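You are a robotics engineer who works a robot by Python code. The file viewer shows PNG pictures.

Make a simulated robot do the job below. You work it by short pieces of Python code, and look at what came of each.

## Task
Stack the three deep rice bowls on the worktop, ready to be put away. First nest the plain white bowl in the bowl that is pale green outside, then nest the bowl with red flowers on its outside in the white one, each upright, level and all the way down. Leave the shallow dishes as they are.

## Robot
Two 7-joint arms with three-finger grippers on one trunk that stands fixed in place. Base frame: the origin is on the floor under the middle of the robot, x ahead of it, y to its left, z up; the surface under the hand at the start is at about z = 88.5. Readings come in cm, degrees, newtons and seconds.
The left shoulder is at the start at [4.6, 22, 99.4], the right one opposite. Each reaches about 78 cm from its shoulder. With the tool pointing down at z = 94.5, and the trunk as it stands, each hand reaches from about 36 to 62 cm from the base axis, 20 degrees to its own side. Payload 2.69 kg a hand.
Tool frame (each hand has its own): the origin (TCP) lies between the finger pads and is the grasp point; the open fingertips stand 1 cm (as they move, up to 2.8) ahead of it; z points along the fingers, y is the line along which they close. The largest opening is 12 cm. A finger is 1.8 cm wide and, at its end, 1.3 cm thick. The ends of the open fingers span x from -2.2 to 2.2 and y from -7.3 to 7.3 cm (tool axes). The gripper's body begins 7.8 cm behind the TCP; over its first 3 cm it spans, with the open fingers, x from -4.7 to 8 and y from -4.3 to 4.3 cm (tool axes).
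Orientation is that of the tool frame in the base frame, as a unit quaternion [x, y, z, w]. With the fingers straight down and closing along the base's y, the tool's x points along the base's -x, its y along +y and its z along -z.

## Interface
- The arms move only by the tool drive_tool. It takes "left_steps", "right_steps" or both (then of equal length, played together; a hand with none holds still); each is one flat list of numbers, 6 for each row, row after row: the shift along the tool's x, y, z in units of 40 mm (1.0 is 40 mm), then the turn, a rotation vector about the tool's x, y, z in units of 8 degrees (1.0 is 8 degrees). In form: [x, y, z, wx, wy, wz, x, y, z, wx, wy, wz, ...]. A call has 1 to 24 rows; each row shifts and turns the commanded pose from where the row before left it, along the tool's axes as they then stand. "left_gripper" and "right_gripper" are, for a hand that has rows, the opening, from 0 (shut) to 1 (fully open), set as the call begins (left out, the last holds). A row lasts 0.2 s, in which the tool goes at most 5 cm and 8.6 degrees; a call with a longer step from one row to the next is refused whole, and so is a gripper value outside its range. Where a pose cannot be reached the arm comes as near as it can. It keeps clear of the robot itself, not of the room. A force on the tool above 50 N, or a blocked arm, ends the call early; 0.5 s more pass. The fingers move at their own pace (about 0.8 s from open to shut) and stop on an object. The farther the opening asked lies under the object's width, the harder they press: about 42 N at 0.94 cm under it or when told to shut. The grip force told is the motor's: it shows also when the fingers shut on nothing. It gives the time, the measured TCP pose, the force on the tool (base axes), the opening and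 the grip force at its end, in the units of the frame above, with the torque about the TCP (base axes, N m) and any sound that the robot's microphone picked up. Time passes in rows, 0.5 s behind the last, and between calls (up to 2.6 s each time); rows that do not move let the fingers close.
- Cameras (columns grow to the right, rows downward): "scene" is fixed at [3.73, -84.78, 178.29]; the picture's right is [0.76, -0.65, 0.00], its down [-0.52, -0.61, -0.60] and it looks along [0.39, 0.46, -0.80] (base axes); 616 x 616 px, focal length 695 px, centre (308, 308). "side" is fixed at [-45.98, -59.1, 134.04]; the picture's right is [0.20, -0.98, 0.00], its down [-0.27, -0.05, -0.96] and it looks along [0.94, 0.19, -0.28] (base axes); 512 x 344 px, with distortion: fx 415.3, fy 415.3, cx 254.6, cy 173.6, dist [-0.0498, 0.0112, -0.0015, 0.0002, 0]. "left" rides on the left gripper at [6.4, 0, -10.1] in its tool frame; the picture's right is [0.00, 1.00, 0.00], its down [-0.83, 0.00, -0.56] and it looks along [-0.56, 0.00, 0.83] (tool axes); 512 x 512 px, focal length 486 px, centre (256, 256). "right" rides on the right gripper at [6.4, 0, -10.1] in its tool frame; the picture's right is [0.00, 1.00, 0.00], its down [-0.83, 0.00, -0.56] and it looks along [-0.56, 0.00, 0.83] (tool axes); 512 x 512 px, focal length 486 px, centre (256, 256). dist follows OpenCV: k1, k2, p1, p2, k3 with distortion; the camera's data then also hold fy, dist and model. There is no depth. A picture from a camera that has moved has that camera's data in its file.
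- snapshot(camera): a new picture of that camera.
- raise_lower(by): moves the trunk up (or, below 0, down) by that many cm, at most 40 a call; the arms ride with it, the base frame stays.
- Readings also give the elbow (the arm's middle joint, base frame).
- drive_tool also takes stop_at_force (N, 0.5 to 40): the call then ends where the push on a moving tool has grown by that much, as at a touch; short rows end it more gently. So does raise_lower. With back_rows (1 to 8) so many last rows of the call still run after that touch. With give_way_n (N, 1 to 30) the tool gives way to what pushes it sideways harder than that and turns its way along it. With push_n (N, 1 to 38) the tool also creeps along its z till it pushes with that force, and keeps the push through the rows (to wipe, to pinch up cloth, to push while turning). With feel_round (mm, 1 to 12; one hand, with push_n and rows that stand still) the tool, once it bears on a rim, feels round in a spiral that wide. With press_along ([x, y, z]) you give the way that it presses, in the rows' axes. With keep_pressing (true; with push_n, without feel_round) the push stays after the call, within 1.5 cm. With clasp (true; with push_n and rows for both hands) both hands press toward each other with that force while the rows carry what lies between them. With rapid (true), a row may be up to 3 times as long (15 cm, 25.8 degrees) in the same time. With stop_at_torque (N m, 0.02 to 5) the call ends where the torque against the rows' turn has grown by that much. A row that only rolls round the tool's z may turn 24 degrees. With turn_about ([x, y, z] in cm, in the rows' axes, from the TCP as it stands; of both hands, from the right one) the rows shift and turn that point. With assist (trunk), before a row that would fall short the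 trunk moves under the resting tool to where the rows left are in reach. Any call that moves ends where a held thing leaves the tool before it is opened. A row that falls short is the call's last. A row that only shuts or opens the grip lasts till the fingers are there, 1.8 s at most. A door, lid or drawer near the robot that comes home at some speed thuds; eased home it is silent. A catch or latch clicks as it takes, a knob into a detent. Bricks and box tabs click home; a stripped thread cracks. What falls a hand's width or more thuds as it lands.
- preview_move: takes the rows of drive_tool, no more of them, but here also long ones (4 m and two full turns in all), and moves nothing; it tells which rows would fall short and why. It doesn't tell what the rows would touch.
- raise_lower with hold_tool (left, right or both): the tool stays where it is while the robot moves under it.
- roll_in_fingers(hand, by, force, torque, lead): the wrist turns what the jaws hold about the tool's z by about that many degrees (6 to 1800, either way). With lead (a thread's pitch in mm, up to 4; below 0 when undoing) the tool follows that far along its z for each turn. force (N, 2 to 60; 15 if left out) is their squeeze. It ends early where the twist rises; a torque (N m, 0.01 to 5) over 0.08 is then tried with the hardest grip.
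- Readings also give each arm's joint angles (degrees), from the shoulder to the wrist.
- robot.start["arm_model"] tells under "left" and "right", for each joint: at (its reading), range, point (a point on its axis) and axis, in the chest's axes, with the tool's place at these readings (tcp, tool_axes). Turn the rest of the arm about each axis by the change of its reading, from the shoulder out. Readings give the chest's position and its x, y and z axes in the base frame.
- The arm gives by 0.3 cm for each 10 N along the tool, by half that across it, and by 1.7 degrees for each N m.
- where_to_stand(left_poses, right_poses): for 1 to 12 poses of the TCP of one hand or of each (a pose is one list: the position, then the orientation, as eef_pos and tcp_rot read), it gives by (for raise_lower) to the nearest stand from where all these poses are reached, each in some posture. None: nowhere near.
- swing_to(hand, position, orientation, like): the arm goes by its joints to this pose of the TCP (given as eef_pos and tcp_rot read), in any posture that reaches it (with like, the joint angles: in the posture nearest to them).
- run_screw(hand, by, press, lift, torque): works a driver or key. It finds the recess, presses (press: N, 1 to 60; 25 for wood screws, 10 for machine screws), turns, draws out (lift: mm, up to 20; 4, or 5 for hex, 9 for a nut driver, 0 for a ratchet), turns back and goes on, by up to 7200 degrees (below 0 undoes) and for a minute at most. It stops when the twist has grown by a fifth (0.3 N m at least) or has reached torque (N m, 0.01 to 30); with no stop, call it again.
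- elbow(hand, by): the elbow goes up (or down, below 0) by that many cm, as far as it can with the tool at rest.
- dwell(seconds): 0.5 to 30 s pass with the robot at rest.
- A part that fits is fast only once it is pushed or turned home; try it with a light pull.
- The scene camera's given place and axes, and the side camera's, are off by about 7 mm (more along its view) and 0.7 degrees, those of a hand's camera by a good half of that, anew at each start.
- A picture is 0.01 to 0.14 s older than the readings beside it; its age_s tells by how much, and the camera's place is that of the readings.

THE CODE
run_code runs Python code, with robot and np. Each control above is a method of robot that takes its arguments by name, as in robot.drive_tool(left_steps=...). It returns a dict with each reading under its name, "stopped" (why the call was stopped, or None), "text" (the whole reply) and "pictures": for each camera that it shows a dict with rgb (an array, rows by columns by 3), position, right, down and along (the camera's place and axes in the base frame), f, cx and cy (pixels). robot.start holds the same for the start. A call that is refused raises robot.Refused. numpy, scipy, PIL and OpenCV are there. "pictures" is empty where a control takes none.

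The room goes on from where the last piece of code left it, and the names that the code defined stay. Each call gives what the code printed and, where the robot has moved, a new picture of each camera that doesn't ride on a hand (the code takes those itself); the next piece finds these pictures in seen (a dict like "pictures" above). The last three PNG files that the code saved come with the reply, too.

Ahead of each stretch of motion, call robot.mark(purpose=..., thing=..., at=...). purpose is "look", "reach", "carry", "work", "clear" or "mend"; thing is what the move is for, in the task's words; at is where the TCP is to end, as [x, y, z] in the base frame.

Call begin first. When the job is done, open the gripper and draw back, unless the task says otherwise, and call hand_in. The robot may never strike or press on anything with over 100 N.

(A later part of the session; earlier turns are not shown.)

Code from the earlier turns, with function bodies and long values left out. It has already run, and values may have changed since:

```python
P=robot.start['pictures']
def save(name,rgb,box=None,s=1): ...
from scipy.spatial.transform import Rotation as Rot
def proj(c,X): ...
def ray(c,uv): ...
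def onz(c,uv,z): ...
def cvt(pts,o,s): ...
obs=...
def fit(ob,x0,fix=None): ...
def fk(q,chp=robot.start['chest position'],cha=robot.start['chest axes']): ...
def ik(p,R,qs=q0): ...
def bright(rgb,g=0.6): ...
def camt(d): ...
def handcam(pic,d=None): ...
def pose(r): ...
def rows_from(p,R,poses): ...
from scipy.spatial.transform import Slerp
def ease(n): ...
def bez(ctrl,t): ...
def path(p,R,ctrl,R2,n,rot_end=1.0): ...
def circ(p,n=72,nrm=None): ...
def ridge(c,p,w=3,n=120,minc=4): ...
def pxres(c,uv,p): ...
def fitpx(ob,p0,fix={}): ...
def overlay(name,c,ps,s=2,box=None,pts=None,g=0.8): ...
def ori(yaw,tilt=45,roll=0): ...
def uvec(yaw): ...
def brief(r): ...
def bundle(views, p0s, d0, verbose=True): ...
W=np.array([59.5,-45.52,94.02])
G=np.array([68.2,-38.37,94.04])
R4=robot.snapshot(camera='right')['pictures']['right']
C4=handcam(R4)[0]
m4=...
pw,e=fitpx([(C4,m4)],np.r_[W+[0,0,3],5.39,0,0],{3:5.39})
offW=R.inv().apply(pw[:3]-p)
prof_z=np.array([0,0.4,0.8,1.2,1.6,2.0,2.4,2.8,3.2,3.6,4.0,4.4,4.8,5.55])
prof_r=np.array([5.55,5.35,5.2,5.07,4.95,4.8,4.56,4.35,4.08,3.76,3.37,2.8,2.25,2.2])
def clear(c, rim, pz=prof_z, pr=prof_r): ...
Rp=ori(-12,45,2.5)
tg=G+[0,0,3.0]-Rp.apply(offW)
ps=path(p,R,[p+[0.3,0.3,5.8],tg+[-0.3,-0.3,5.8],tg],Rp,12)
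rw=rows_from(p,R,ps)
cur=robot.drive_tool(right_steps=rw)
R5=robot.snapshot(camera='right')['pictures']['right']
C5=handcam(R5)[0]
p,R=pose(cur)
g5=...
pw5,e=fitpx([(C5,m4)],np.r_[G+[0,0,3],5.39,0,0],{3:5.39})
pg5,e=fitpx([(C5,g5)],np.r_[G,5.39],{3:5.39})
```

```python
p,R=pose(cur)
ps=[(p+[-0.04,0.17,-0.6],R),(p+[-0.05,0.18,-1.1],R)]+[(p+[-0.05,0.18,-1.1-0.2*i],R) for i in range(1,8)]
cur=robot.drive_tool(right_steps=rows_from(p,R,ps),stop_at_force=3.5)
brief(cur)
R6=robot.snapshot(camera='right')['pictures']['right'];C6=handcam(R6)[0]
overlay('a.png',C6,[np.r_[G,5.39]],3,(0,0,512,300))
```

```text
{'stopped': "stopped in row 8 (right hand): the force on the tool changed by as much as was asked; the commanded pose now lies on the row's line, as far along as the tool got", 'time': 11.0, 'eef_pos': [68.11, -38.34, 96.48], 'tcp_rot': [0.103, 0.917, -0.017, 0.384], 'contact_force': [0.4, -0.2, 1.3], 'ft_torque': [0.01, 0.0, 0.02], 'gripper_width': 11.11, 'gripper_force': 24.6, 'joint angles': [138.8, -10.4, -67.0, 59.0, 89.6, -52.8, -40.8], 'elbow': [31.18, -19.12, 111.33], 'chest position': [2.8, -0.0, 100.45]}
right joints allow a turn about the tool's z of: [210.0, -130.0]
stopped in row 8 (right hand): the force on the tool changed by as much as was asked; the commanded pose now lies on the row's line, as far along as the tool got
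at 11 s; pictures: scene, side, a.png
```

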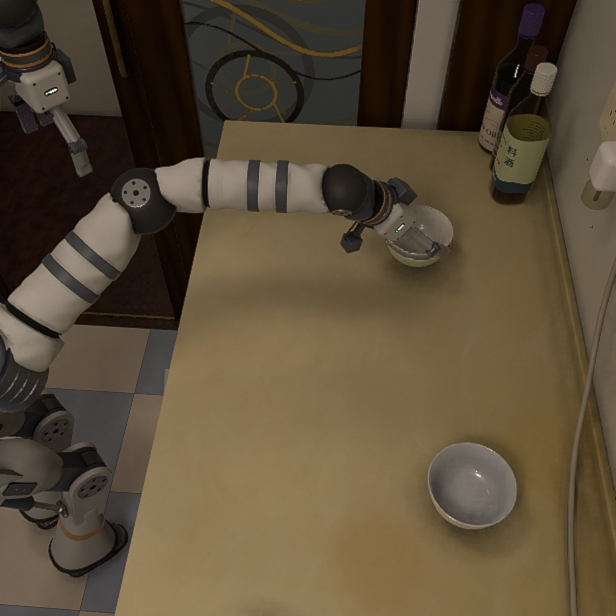

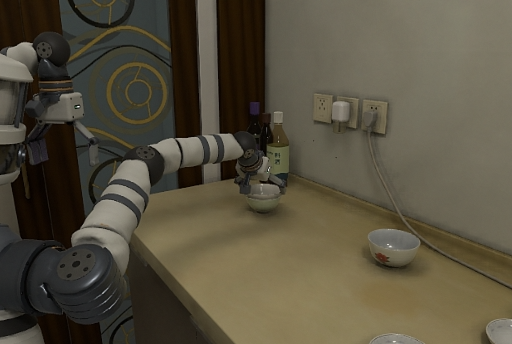

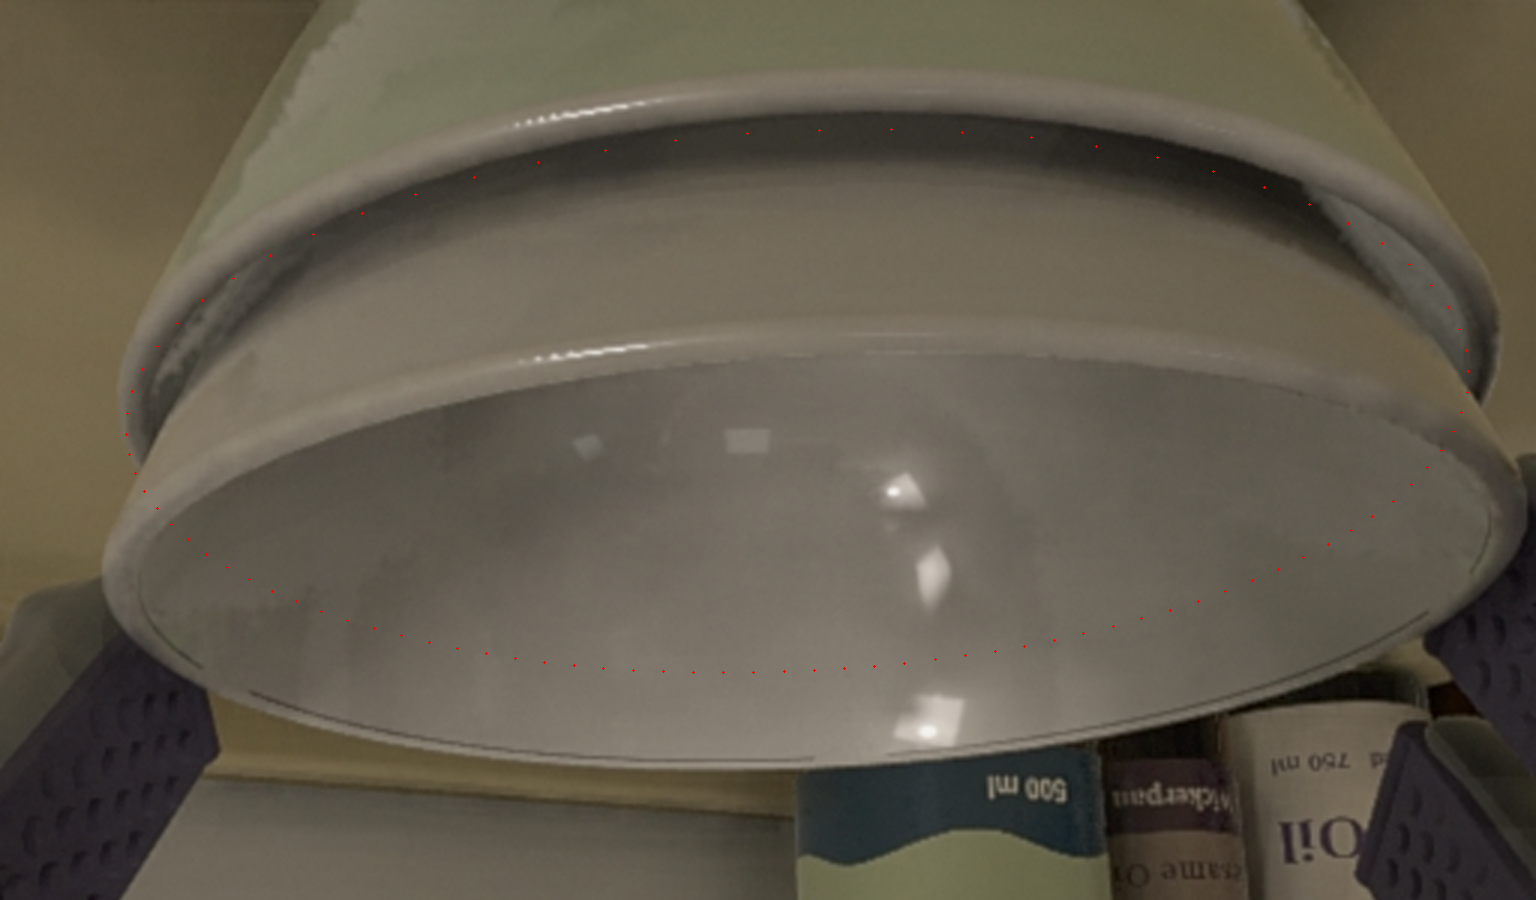

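```python
g6=np.array([(135,430),(134,380),(160,315),(230,245),(350,180),(520,125),(700,98),(880,89),(1060,100),(1220,131),(1350,185),(1440,250),(1482,320),(1483,370)])/3
pw6,e=fitpx([(C6,m4)],np.r_[G+[0,0,1.4],5.39,0,0],{3:5.39});print(pw6.round(2),e)
pg6,e=fitpx([(C6,g6)],np.r_[G,5.39],{3:5.39});print(pg6.round(2),e)
print(fitpx([(C6,g6)],np.r_[G,5.39,0,0],{3:5.39}))
_,tp,Rt=handcam(R6)
for X in [(0.9,-5.55,1.42),(2.2,5.55,1.42)]: print(Rot.from_euler('z',12,degrees=True).apply(tp+Rt@np.array(X)-pg6[:3]).round(2))
save('a.png',bright(seen['side']['rgb'],0.7),(228,160,300,220),12)
```

```text
[ 6.811e+01 -3.831e+01  9.522e+01  5.390e+00  3.700e-01 -6.000e-02] 0.311984633554089
[ 68.1  -38.29  93.89   5.39] 0.8773957859344568
(array([ 68.102574  , -38.27334943,  93.89901211,   5.39      ,
         0.54000682,  -0.28934828]), np.float64(0.267447282638428))
[ 0.32 -5.53  0.57]
[-0.68  5.6   0.16]
at 11 s; pictures: a.png
```

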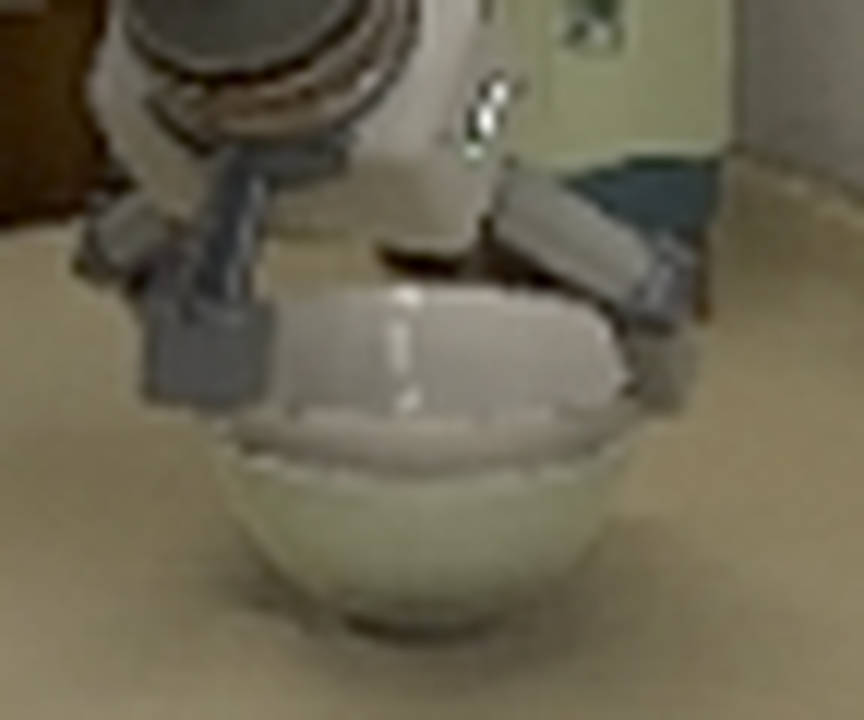

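```python
print('dishes',onz(P['side'],[(397,341),(510,330)],92))
p,R=pose(cur)
ub=uvec(-12)
tg=p-9*ub+[0,-0.6,4.5]
robot.mark(purpose='clear',thing='plain white bowl',at=[float(x) for x in tg])
ps=[(p,R)]+path(p,R,[p-3*ub+[0,0,2.8],tg],R,5)
cur=robot.drive_tool(right_steps=rows_from(p,R,ps),right_gripper=1.0)
brief(cur)
R7=robot.snapshot(camera='right')['pictures']['right'];C7=handcam(R7)[0]
overlay('a.png',C7,[np.r_[G,5.39],np.r_[G+[0,0,1.33],5.39]],3,(100,0,450,300))
```

```text
dishes [[ 10.35493581 -69.98120039  92.        ]
 [ 16.2363911  -88.19866059  92.        ]]
{'stopped': None, 'time': 13.5, 'eef_pos': [59.22, -36.86, 100.96], 'tcp_rot': [0.103, 0.917, -0.017, 0.385], 'contact_force': [0.2, -0.2, 0.9], 'ft_torque': [0.02, 0.01, 0.02], 'gripper_width': 12.02, 'gripper_force': 0.1, 'joint angles': [164.0, -15.9, -49.1, 87.5, 77.9, -45.3, -54.1], 'elbow': [24.45, -16.26, 120.34], 'chest position': [2.82, -0.01, 100.34]}
right joints allow a turn about the tool's z of: [50.0, -120.0]
at 14 s; pictures: scene, side, a.png
```

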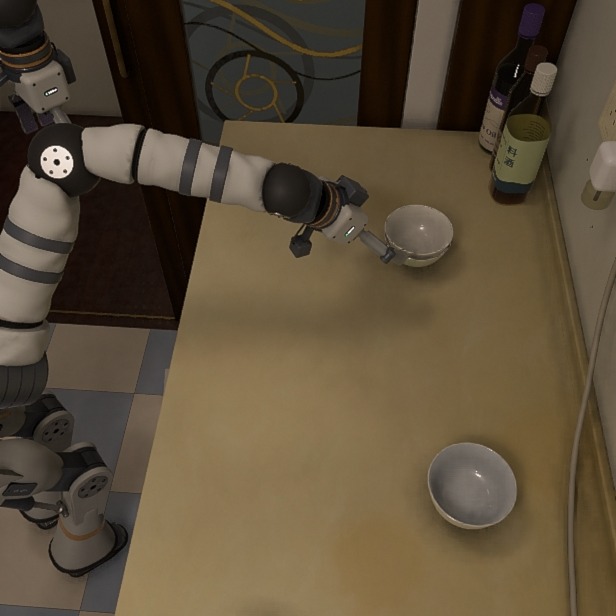

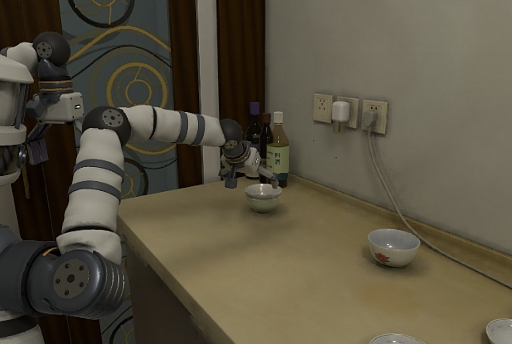

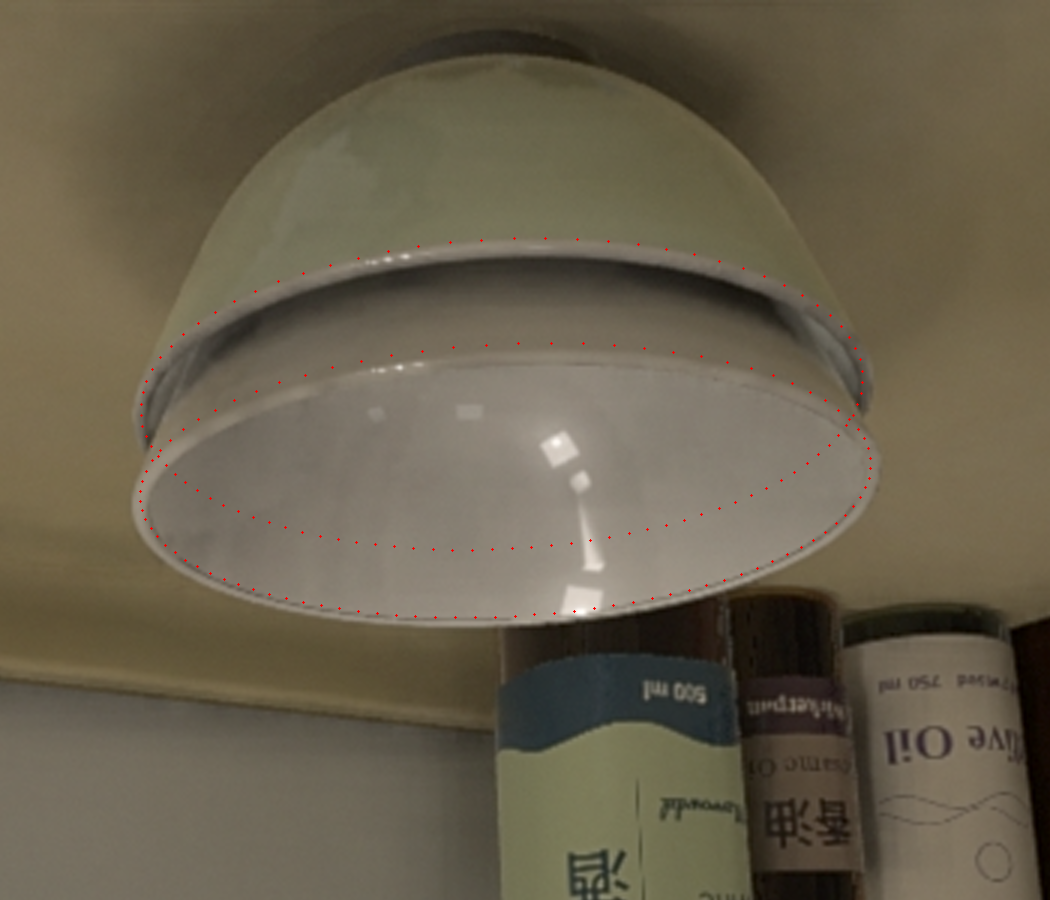

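```python
uw=ridge(C7,np.r_[G+[0,0,1.45],5.39],w=2);pw7,e=fitpx([(C7,uw)],np.r_[G+[0,0,1.4],5.39,0,0],{3:5.39});print('white',pw7.round(2),e,len(uw))
RB=np.array([42.3,-72.7,94.4])
yr=-50;ur=uvec(yr);Rr=ori(yr,45,1.5)
pre=RB-9*ur+[0,0,4.8]
p,R=pose(cur)
ps=path(p,R,[p+[-7,-4,1.5],pre-6*ur+[0,0,2.5],pre],Rr,13)
rw=rows_from(p,R,ps);print(np.abs(np.array(rw).reshape(-1,6)).max(0))
pv=robot.preview_move(right_steps=rw)['text'];print(pv)
if pv.startswith('every row'):
    robot.mark(purpose='reach',thing='bowl with red flowers',at=[42.3,-72.7,95.1])
    cur=robot.drive_tool(right_steps=rw);brief(cur)
    R8=robot.snapshot(camera='right')['pictures']['right'];C8=handcam(R8)[0]
    overlay('a.png',C8,[np.r_[RB,5.4]],3,(80,0,450,300))
```

```text
white [ 68.22 -38.39  95.52   5.39  -0.13   0.39] 0.08943269500292902 54
[0.28608861 1.21124194 0.37959257 0.35627642 0.01483865 0.33286827]
every row is in reach
{'stopped': None, 'time': 16.6, 'eef_pos': [36.29, -65.91, 99.15], 'tcp_rot': [0.398, 0.834, -0.15, 0.351], 'contact_force': [0.1, -0.5, -0.4], 'ft_torque': [0.02, -0.01, -0.04], 'gripper_width': 12.02, 'gripper_force': 0.1, 'joint angles': [150.4, 4.8, -89.1, 96.4, 94.0, -57.1, -62.1], 'elbow': [27.94, -27.48, 116.61], 'chest position': [2.71, -0.01, 100.25]}
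right joints allow a turn about the tool's z of: [230.0, -110.0]
at 17 s; pictures: scene, side, a.png
```

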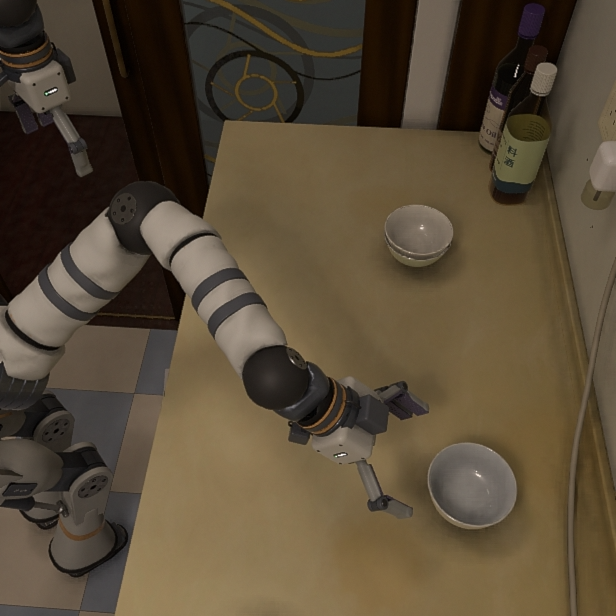

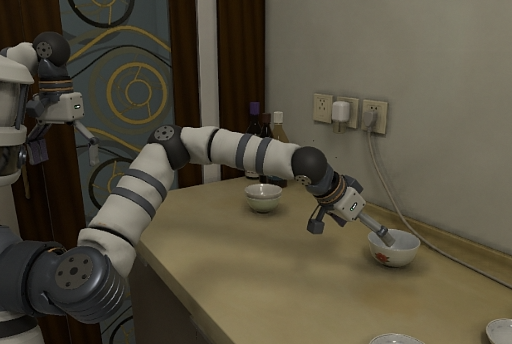

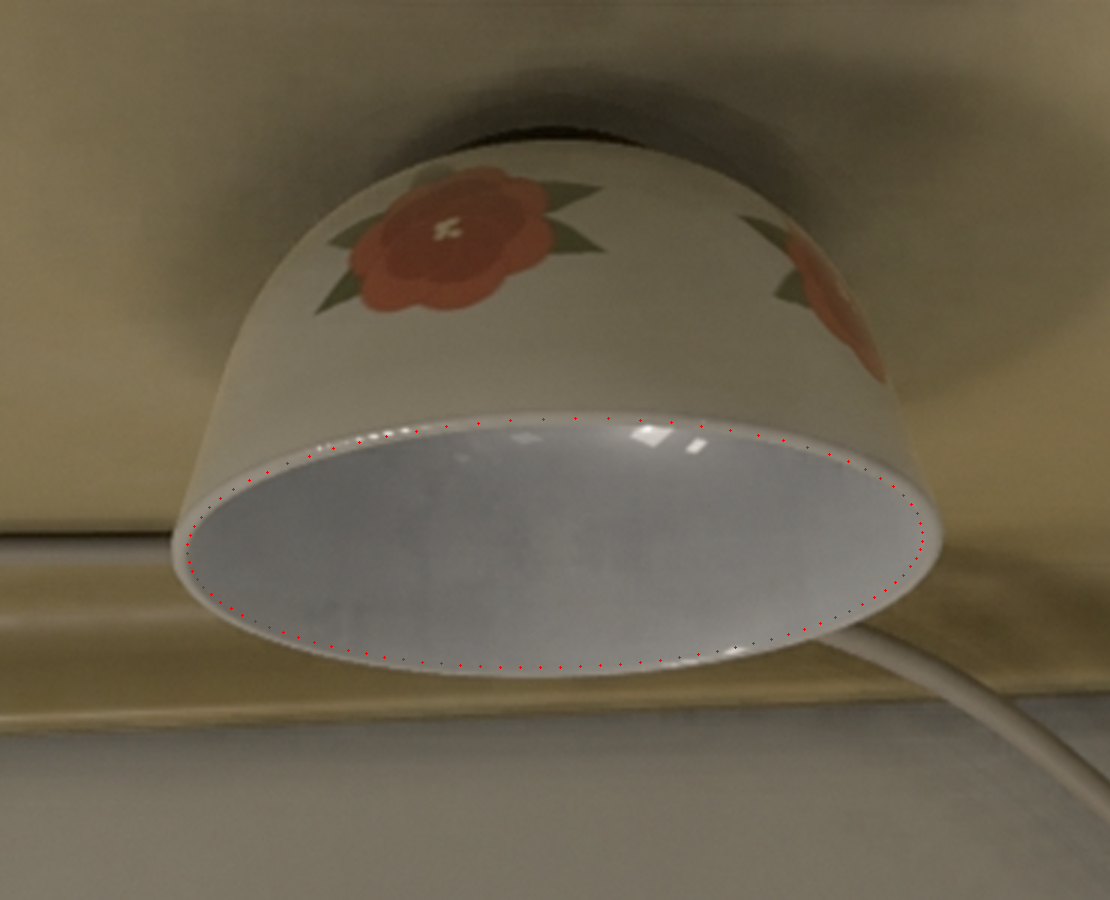

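```python
mr=cvt([(180,550),(205,505),(280,461),(400,429),(570,416),(720,424),(840,453),(915,495),(933,538),(905,583),(820,627),(700,661),(550,672),(400,662),(280,635),(205,596)],(80,0),3)
oute=cvt([(171,550),(180,583),(215,614),(280,644),(400,669),(550,678),(700,666),(820,636),(900,598),(935,562),(943,535)],(80,0),3)
outw=cvt([(133,505),(145,540),(200,582),(300,612),(450,628),(600,621),(730,590),(830,544),(872,500),(881,465)],(100,0),3)
X=onz(C7,outw,pw7[2]-0.08);print('white outer',np.hypot(*(X[:,:2]-pw7[:2]).T).round(2))
footr=cvt([(470,145),(510,132),(555,127),(600,131),(640,145)],(80,0),3)
for z in(94.2,94.4,94.6,94.8):
    pr_,e=fitpx([(C8,mr)],np.r_[RB,5.5],{2:z})
    X=onz(C8,oute,z-0.08)
    sc=fit([obs['red'][0]],np.r_[RB,5.5],{2:z})[0];sd=fit([obs['red'][1]],np.r_[RB,5.5],{2:z})[0]
    F=onz(C8,footr,88.52)
    print(z,pr_.round(2),round(e,2),'outer',np.hypot(*(X[:,:2]-pr_[:2]).T)[[0,1,-2,-1]].round(2),'scene',sc[[0,1,3]].round(2),'side',sd[[0,1,3]].round(2),'foot',np.hypot(*(F[:,:2]-pr_[:2]).T).round(2))
```

```text
white outer [5.49 5.55 5.65 5.68 5.81 5.95 5.74 5.64 5.55 5.54]
94.2 [ 42.72 -73.16  94.2    5.69] 0.15 outer [5.82 5.94 5.92 5.84] scene [ 42.22 -71.64   5.63] side [ 43.35 -72.93   5.85] foot [2.87 2.96 3.   2.98 2.87]
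94.4 [ 42.34 -72.72  94.4    5.54] 0.15 outer [5.66 5.78 5.76 5.69] scene [ 42.12 -71.67   5.62] side [ 42.9  -72.86   5.82] foot [2.34 2.39 2.42 2.43 2.38]
94.6 [ 41.96 -72.28  94.6    5.38] 0.15 outer [5.51 5.62 5.6  5.53] scene [ 42.03 -71.7    5.61] side [ 42.45 -72.79   5.79] foot [1.85 1.83 1.84 1.88 1.93]
94.8 [ 41.58 -71.84  94.8    5.23] 0.15 outer [5.35 5.47 5.45 5.37] scene [ 41.94 -71.74   5.59] side [ 42.   -72.72   5.76] foot [1.42 1.28 1.26 1.38 1.58]
at 17 s; pictures: none, as the robot has not moved
```

```python
pr8,e=fitpx([(C8,mr)],np.r_[RB,5.5],{2:94.44});print(pr8)
silr=cvt([(183,505),(196,470),(212,415),(228,362),(247,315),(272,275),(310,230),(350,198),(400,172),(450,152),(500,143),(560,139),(620,143),(680,157),(740,183),(790,218),(830,260),(862,310),(886,368),(903,420),(918,470),(934,507)],(80,0),3)
rz=np.arange(0,5.5,0.3);rr=[]
for d in rz:
    X=onz(C8,silr,pr8[2]-d);rr.append(np.hypot(*(X[:,:2]-pr8[:2]).T).min())
rr=np.array(rr);print(np.c_[rz,rr].round(2).T)
for off in np.arange(1.5,4.6,0.25):
    d=rz[rz>=off];gap=np.interp(d-off,prof_z,prof_r)-0.3-rr[rz>=off];print(off,gap.min().round(2),d[gap.argmin()].round(1))
```

```text
[ 42.26465958 -72.63155372  94.44         5.50536943]
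[[0.   0.3  0.6  0.9  1.2  1.5  1.8  2.1  2.4  2.7  3.   3.3  3.6  3.9
  4.2  4.5  4.8  5.1  5.4 ]
 [5.62 5.55 5.43 5.37 5.31 5.24 5.16 5.11 5.04 4.94 4.88 4.74 4.6  4.43
  4.23 3.97 3.62 3.21 2.78]]
1.5 -0.2 3.0
1.75 -0.12 3.0
2.0 -0.04 3.0
2.25 0.04 3.0
2.5 0.14 3.0
2.75 0.25 3.0
3.0 0.36 3.3
3.25 0.48 3.6
3.5 0.6 3.6
3.75 0.74 3.9
4.0 0.92 4.2
4.25 1.15 4.5
4.5 1.28 4.5
at 17 s; pictures: none, as the robot has not moved
```

```python
RB=pr8[:3].copy()
p,R=pose(cur)
_,tp,Rt=handcam(R8);print(p,tp)
pm=(p+tp)/2
tg=RB+0.1*ur+[0,0,0.72]
d=tg-pm
rw=rows_from(p,R,path(p,R,[p+d-3*ur+[0,0,1.8],p+d],Rr,7,0.7))
robot.mark(purpose='reach',thing='bowl with red flowers',at=[float(x) for x in tg])
cur=robot.drive_tool(right_steps=rw);brief(cur);print(tg)
R9=robot.snapshot(camera='right')['pictures']['right'];C9=handcam(R9)[0]
overlay('a.png',C9,[pr8],3,(0,0,512,300))
```

```text
[ 36.29 -65.91  99.15] [ 36.37923403 -65.79194747  99.21102893]
{'stopped': None, 'time': 18.4, 'eef_pos': [42.32, -72.81, 95.26], 'tcp_rot': [0.392, 0.836, -0.153, 0.352], 'contact_force': [0.8, 0.1, 0.8], 'ft_torque': [0.0, 0.0, 0.01], 'gripper_width': 12.02, 'gripper_force': 0.1, 'joint angles': [141.1, 19.2, -84.1, 70.7, 94.5, -52.3, -50.2], 'elbow': [28.38, -34.46, 111.31], 'chest position': [2.7, -0.06, 100.45]}
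right joints allow a turn about the tool's z of: [220.0, -120.0]
[ 42.32893835 -72.70815816  95.16      ]
at 18 s; pictures: scene, side, a.png
```

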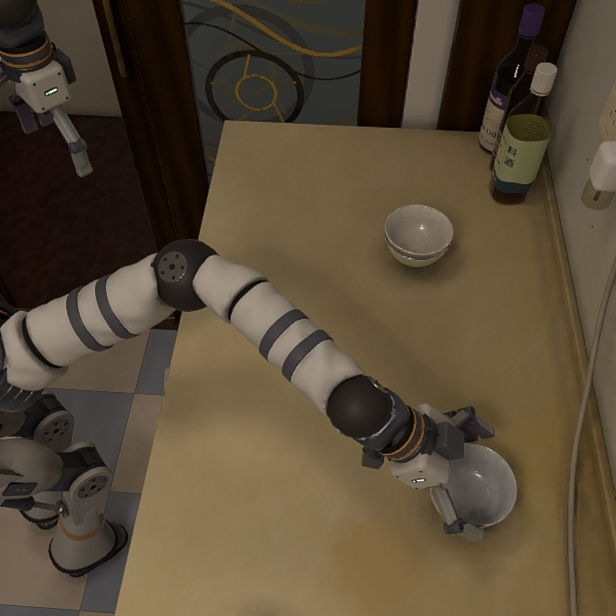

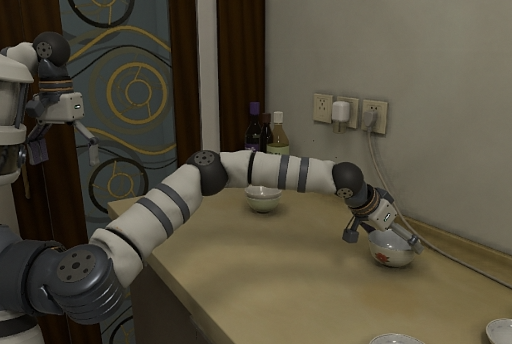

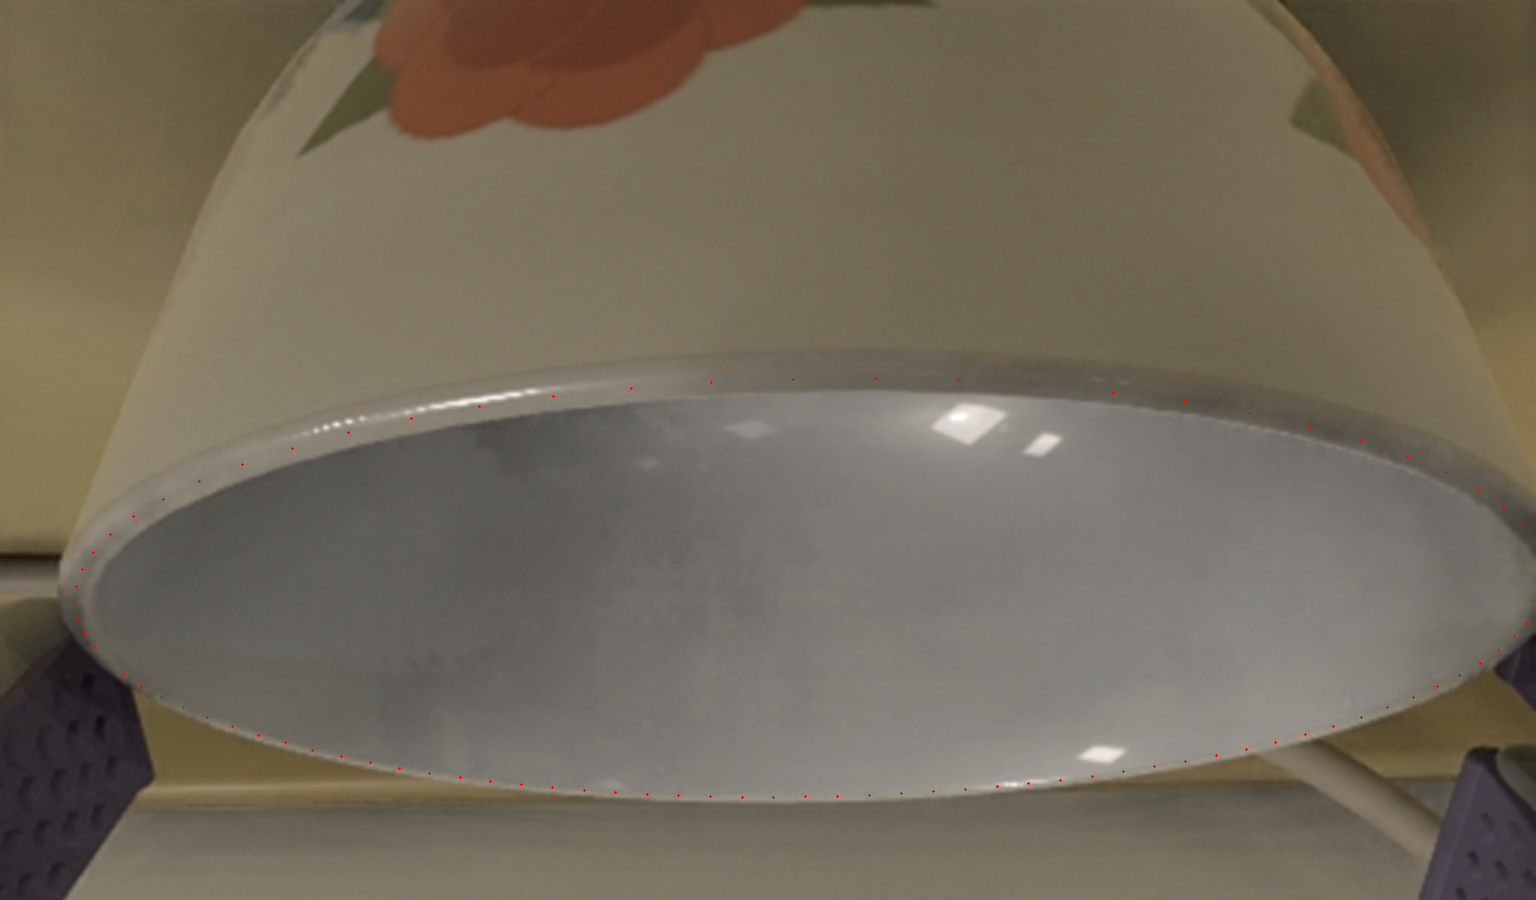

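```python
m9=np.array([(78,600),(100,540),(165,490),(290,440),(480,397),(710,374),(880,370),(1110,385),(1310,422),(1450,472),(1520,522),(1500,645),(1400,703),(1220,755),(1000,787),(770,797),(560,788),(370,762),(230,726),(120,672)])/3
pr9,e=fitpx([(C9,m9)],np.r_[pr8,0,0],{3:pr8[3]});print(pr9.round(2),e)
_,tp,Rt=handcam(R9);rel=Rot.from_euler('z',-yr,degrees=True).apply(pr9[:3]-tp);print('bowl from TCP (u,v,w)',rel.round(2))
p,R=pose(cur)
if abs(rel[1])<0.35 and abs(rel[0])<0.4 and -1.1<rel[2]<-0.5:
    p1=p+(rel[1]-0.05)*np.cross([0,0,1],ur)+[0,0,min(0,rel[2]+0.72)]
    cur=robot.drive_tool(right_steps=rows_from(p,R,[(p1,R),(p1,R),(p1,R)]),right_gripper=10.6/12);brief(cur)
    R10=robot.snapshot(camera='right')['pictures']['right'];C10=handcam(R10)[0]
    overlay('a.png',C10,[pr9],3,(0,0,512,300))
```

```text
[ 42.27 -72.66  94.42   5.51  -0.17  -0.29] 0.2083382317179444
bowl from TCP (u,v,w) [-0.12 -0.04 -0.71]
{'stopped': None, 'time': 19.6, 'eef_pos': [42.29, -72.9, 95.24], 'tcp_rot': [0.393, 0.836, -0.152, 0.352], 'contact_force': [-0.3, 0.4, 0.7], 'mean force': [0.34, 1.06, 0.63], 'ft_torque': [0.04, -0.01, 0.0], 'gripper_width': 11.23, 'gripper_force': 21.8, 'joint angles': [141.2, 19.3, -84.0, 70.7, 94.6, -52.3, -50.3], 'elbow': [28.38, -34.46, 111.31], 'chest position': [2.69, -0.04, 100.45]}
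right joints allow a turn about the tool's z of: [220.0, -120.0]
at 20 s; pictures: scene, side, a.png
```

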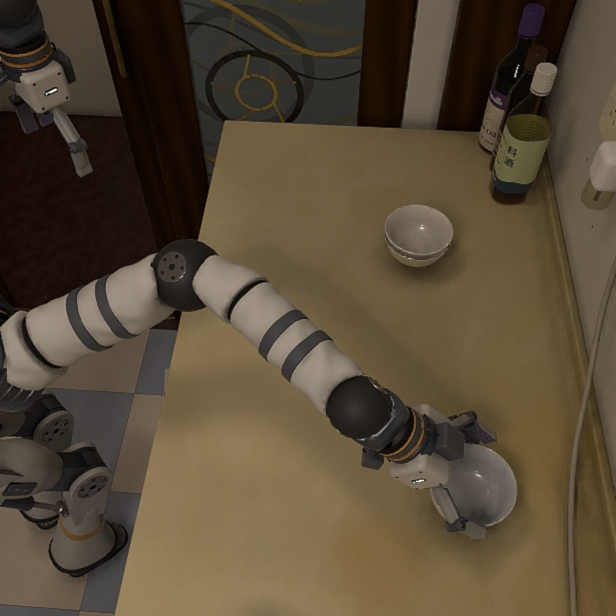

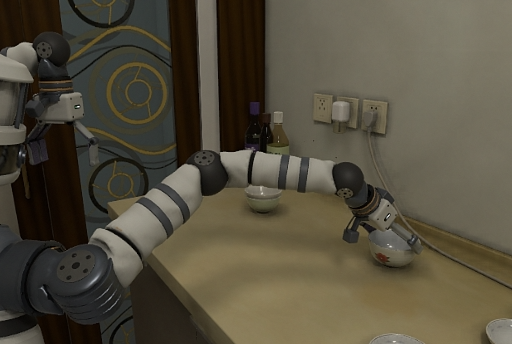

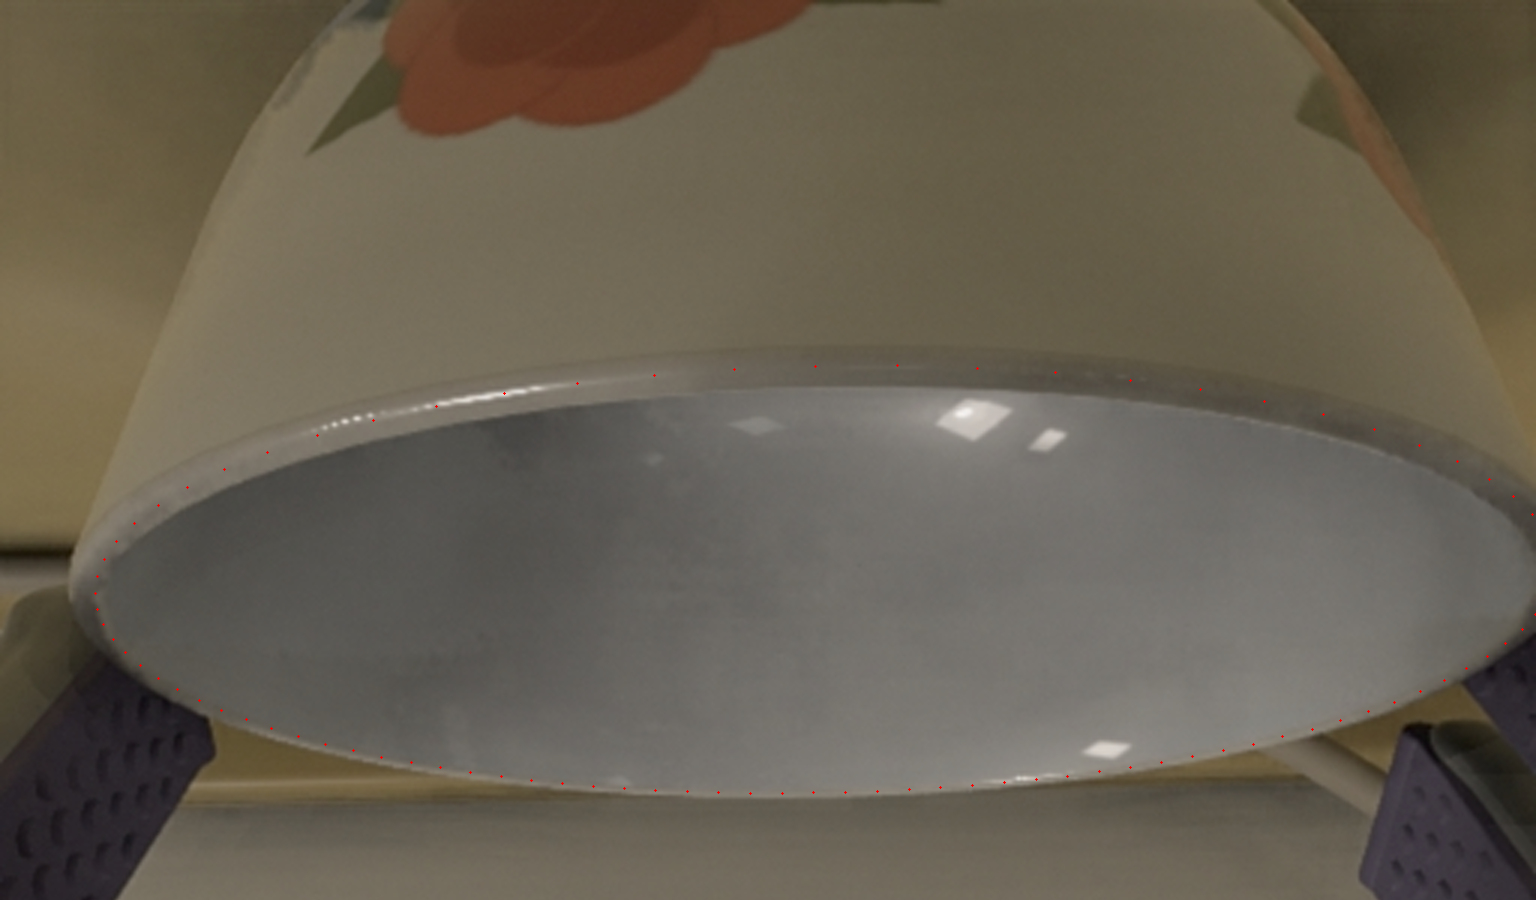

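```python
p,R=pose(cur)
robot.mark(purpose='carry',thing='bowl with red flowers',at=[68.2,-38.4,98.4])
cur=robot.drive_tool(right_steps=rows_from(p,R,path(p,R,[p+[0,0,1.5],p+[0.2,0.5,3.0]],R,4)))
brief(cur)
R11=robot.snapshot(camera='right')['pictures']['right'];C11=handcam(R11)[0]
m11=m9+np.array([9,-3.5])/3
pr11,e=fitpx([(C11,m11)],np.r_[pr9[:3]+[0.2,0.5,3],pr8[3],0,0],{3:pr8[3]});print(pr11.round(2),e)
_,tp,Rt=handcam(R11);offR=Rt.T@(pr11[:3]-tp);print(offR)
overlay('a.png',C11,[pr11],3,(0,0,512,300))
```

```text
{'stopped': None, 'time': 20.9, 'eef_pos': [42.46, -72.26, 98.24], 'tcp_rot': [0.393, 0.836, -0.152, 0.352], 'contact_force': [0.3, 0.3, -1.6], 'ft_torque': [0.0, 0.0, -0.02], 'gripper_width': 11.23, 'gripper_force': 21.3, 'joint angles': [142.2, 18.3, -88.0, 68.8, 92.4, -55.8, -46.3], 'elbow': [27.88, -33.94, 112.59], 'chest position': [2.68, -0.03, 100.57]}
right joints allow a turn about the tool's z of: [220.0, -130.0]
[ 4.238e+01 -7.203e+01  9.759e+01  5.510e+00 -4.000e-02 -4.700e-01] 0.20757589743286536
[0.60783355 0.00871633 0.43919549]
at 21 s; pictures: scene, side, a.png
```

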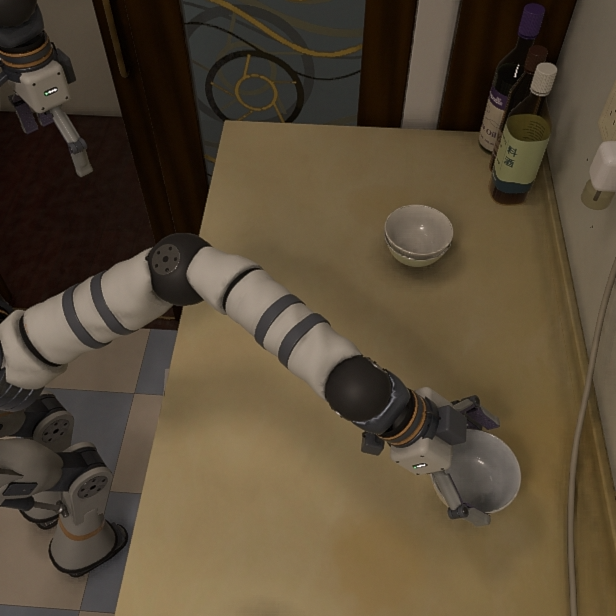

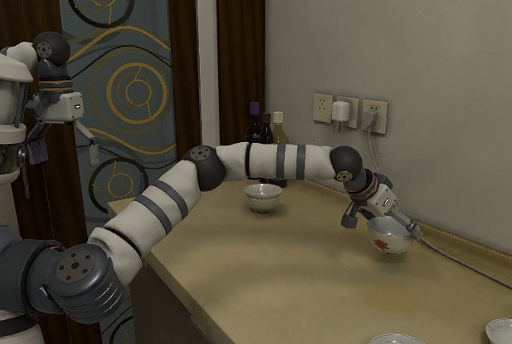

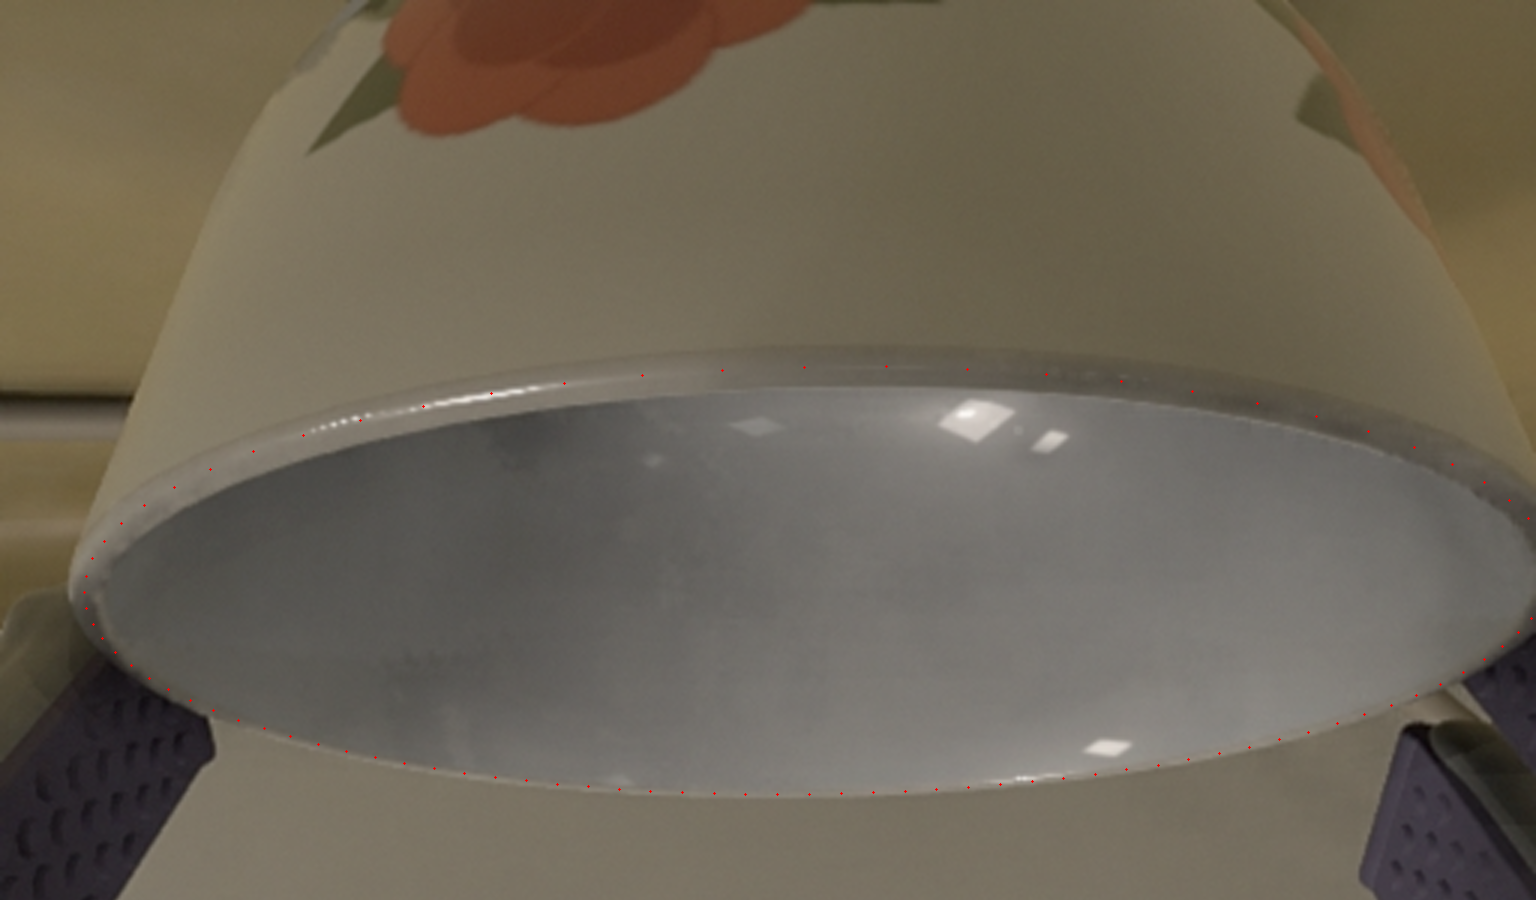

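```python
Wn=np.array([68.2,-38.36,95.42])
rzz=np.r_[rz,5.92];rrr=np.r_[rr,2.4]
p,R=pose(cur)
Rp=Rot.from_euler('z',37,degrees=True)*R
tg=Wn+[0,0,3.9]-Rp.apply(offR)
from scipy.interpolate import CubicSpline
way=np.array([p,p+[2.2,2.3,2.3],[54.5,-58,103.2],[63.5,-45.5,104.1],[67.0,-40.2,103.6],tg+[-0.1,-0.2,1.7],tg])
sl_=np.r_[0,np.cumsum(np.linalg.norm(np.diff(way,axis=0),axis=1)**0.6)];sl_/=sl_[-1]
cs=CubicSpline(sl_,way,bc_type='natural');S=Slerp([0,1],Rot.concatenate([R,Rp]))
def ss(x): x=min(1,max(0,x));return 3*x*x-2*x**3
ps=[(cs(t),S(ss(t/0.85))) for t in ease(22)]
cl=[clear(a+b.apply(offR),Wn,rzz,rrr) for a,b in ps]
for (a,b),c_ in zip(ps,cl): print(a.round(1),round(c_,2))
rw=rows_from(p,R,ps);print(np.abs(np.array(rw).reshape(-1,6)).max(0))
pv=robot.preview_move(right_steps=rw)['text'];print(pv)
if pv.startswith('every row') and min(cl)>0.55:
    cur=robot.drive_tool(right_steps=rw);brief(cur);print(tg)
    R12=robot.snapshot(camera='right')['pictures']['right'];C12=handcam(R12)[0]
    pr12,e=fitpx([(C12,m11)],np.r_[Wn+[0,0,3.9],pr8[3],0,0],{3:pr8[3]});print(pr12.round(2),e)
    overlay('a.png',C12,[pr12,np.r_[Wn,5.39]],3,(0,0,512,300))
```

```text
[ 42.8 -72.   98.6] 31.03
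[ 43.2 -71.5  99.2] 30.47
[ 43.8 -70.9  99.8] 29.68
[ 44.7 -70.  100.5] 28.54
[ 45.9 -68.6 101.2] 26.86
[ 47.5 -66.7 101.8] 24.59
[ 49.4 -64.4 102.3] 21.81
[ 51.6 -61.7 102.8] 18.55
[ 53.9 -58.8 103.1] 15.06
[ 56.1 -55.8 103.4] 11.61
[ 58.3 -52.9 103.6] 8.42
[ 60.3 -50.2 103.8] 5.61
[ 62.1 -47.6 104. ] 3.5
[ 63.7 -45.2 104.1] 1.93
[ 65.1 -43.1 104.2] 1.94
[ 66.2 -41.4 104. ] 1.78
[ 67.1 -40.1 103.5] 1.56
[ 67.8 -39.2 102.8] 1.79
[ 68.2 -38.7 101.9] 1.53
[ 68.3 -38.5 101.2] 1.21
[ 68.3 -38.4 100.5] 0.89
[ 68.3 -38.4 100.1] 0.69
[0.1356675  0.93285967 0.22047369 0.34274272 0.01090556 0.34192993]
every row is in reach
{'stopped': None, 'time': 25.8, 'eef_pos': [68.44, -38.56, 99.91], 'tcp_rot': [0.107, 0.918, -0.034, 0.38], 'contact_force': [-0.5, -0.5, -1.1], 'ft_torque': [-0.01, 0.0, 0.04], 'gripper_width': 11.23, 'gripper_force': 21.1, 'joint angles': [136.8, -9.9, -78.7, 52.0, 91.7, -59.8, -32.9], 'elbow': [31.57, -19.95, 110.46], 'chest position': [2.85, -0.03, 100.29]}
right joints allow a turn about the tool's z of: [200.0, -140.0]
[ 68.30978115 -38.41102264 100.06011828]
[ 6.836e+01 -3.844e+01  9.918e+01  5.510e+00  4.000e-02 -2.700e-01] 0.20776967174051592
at 26 s; pictures: scene, side, a.png
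```

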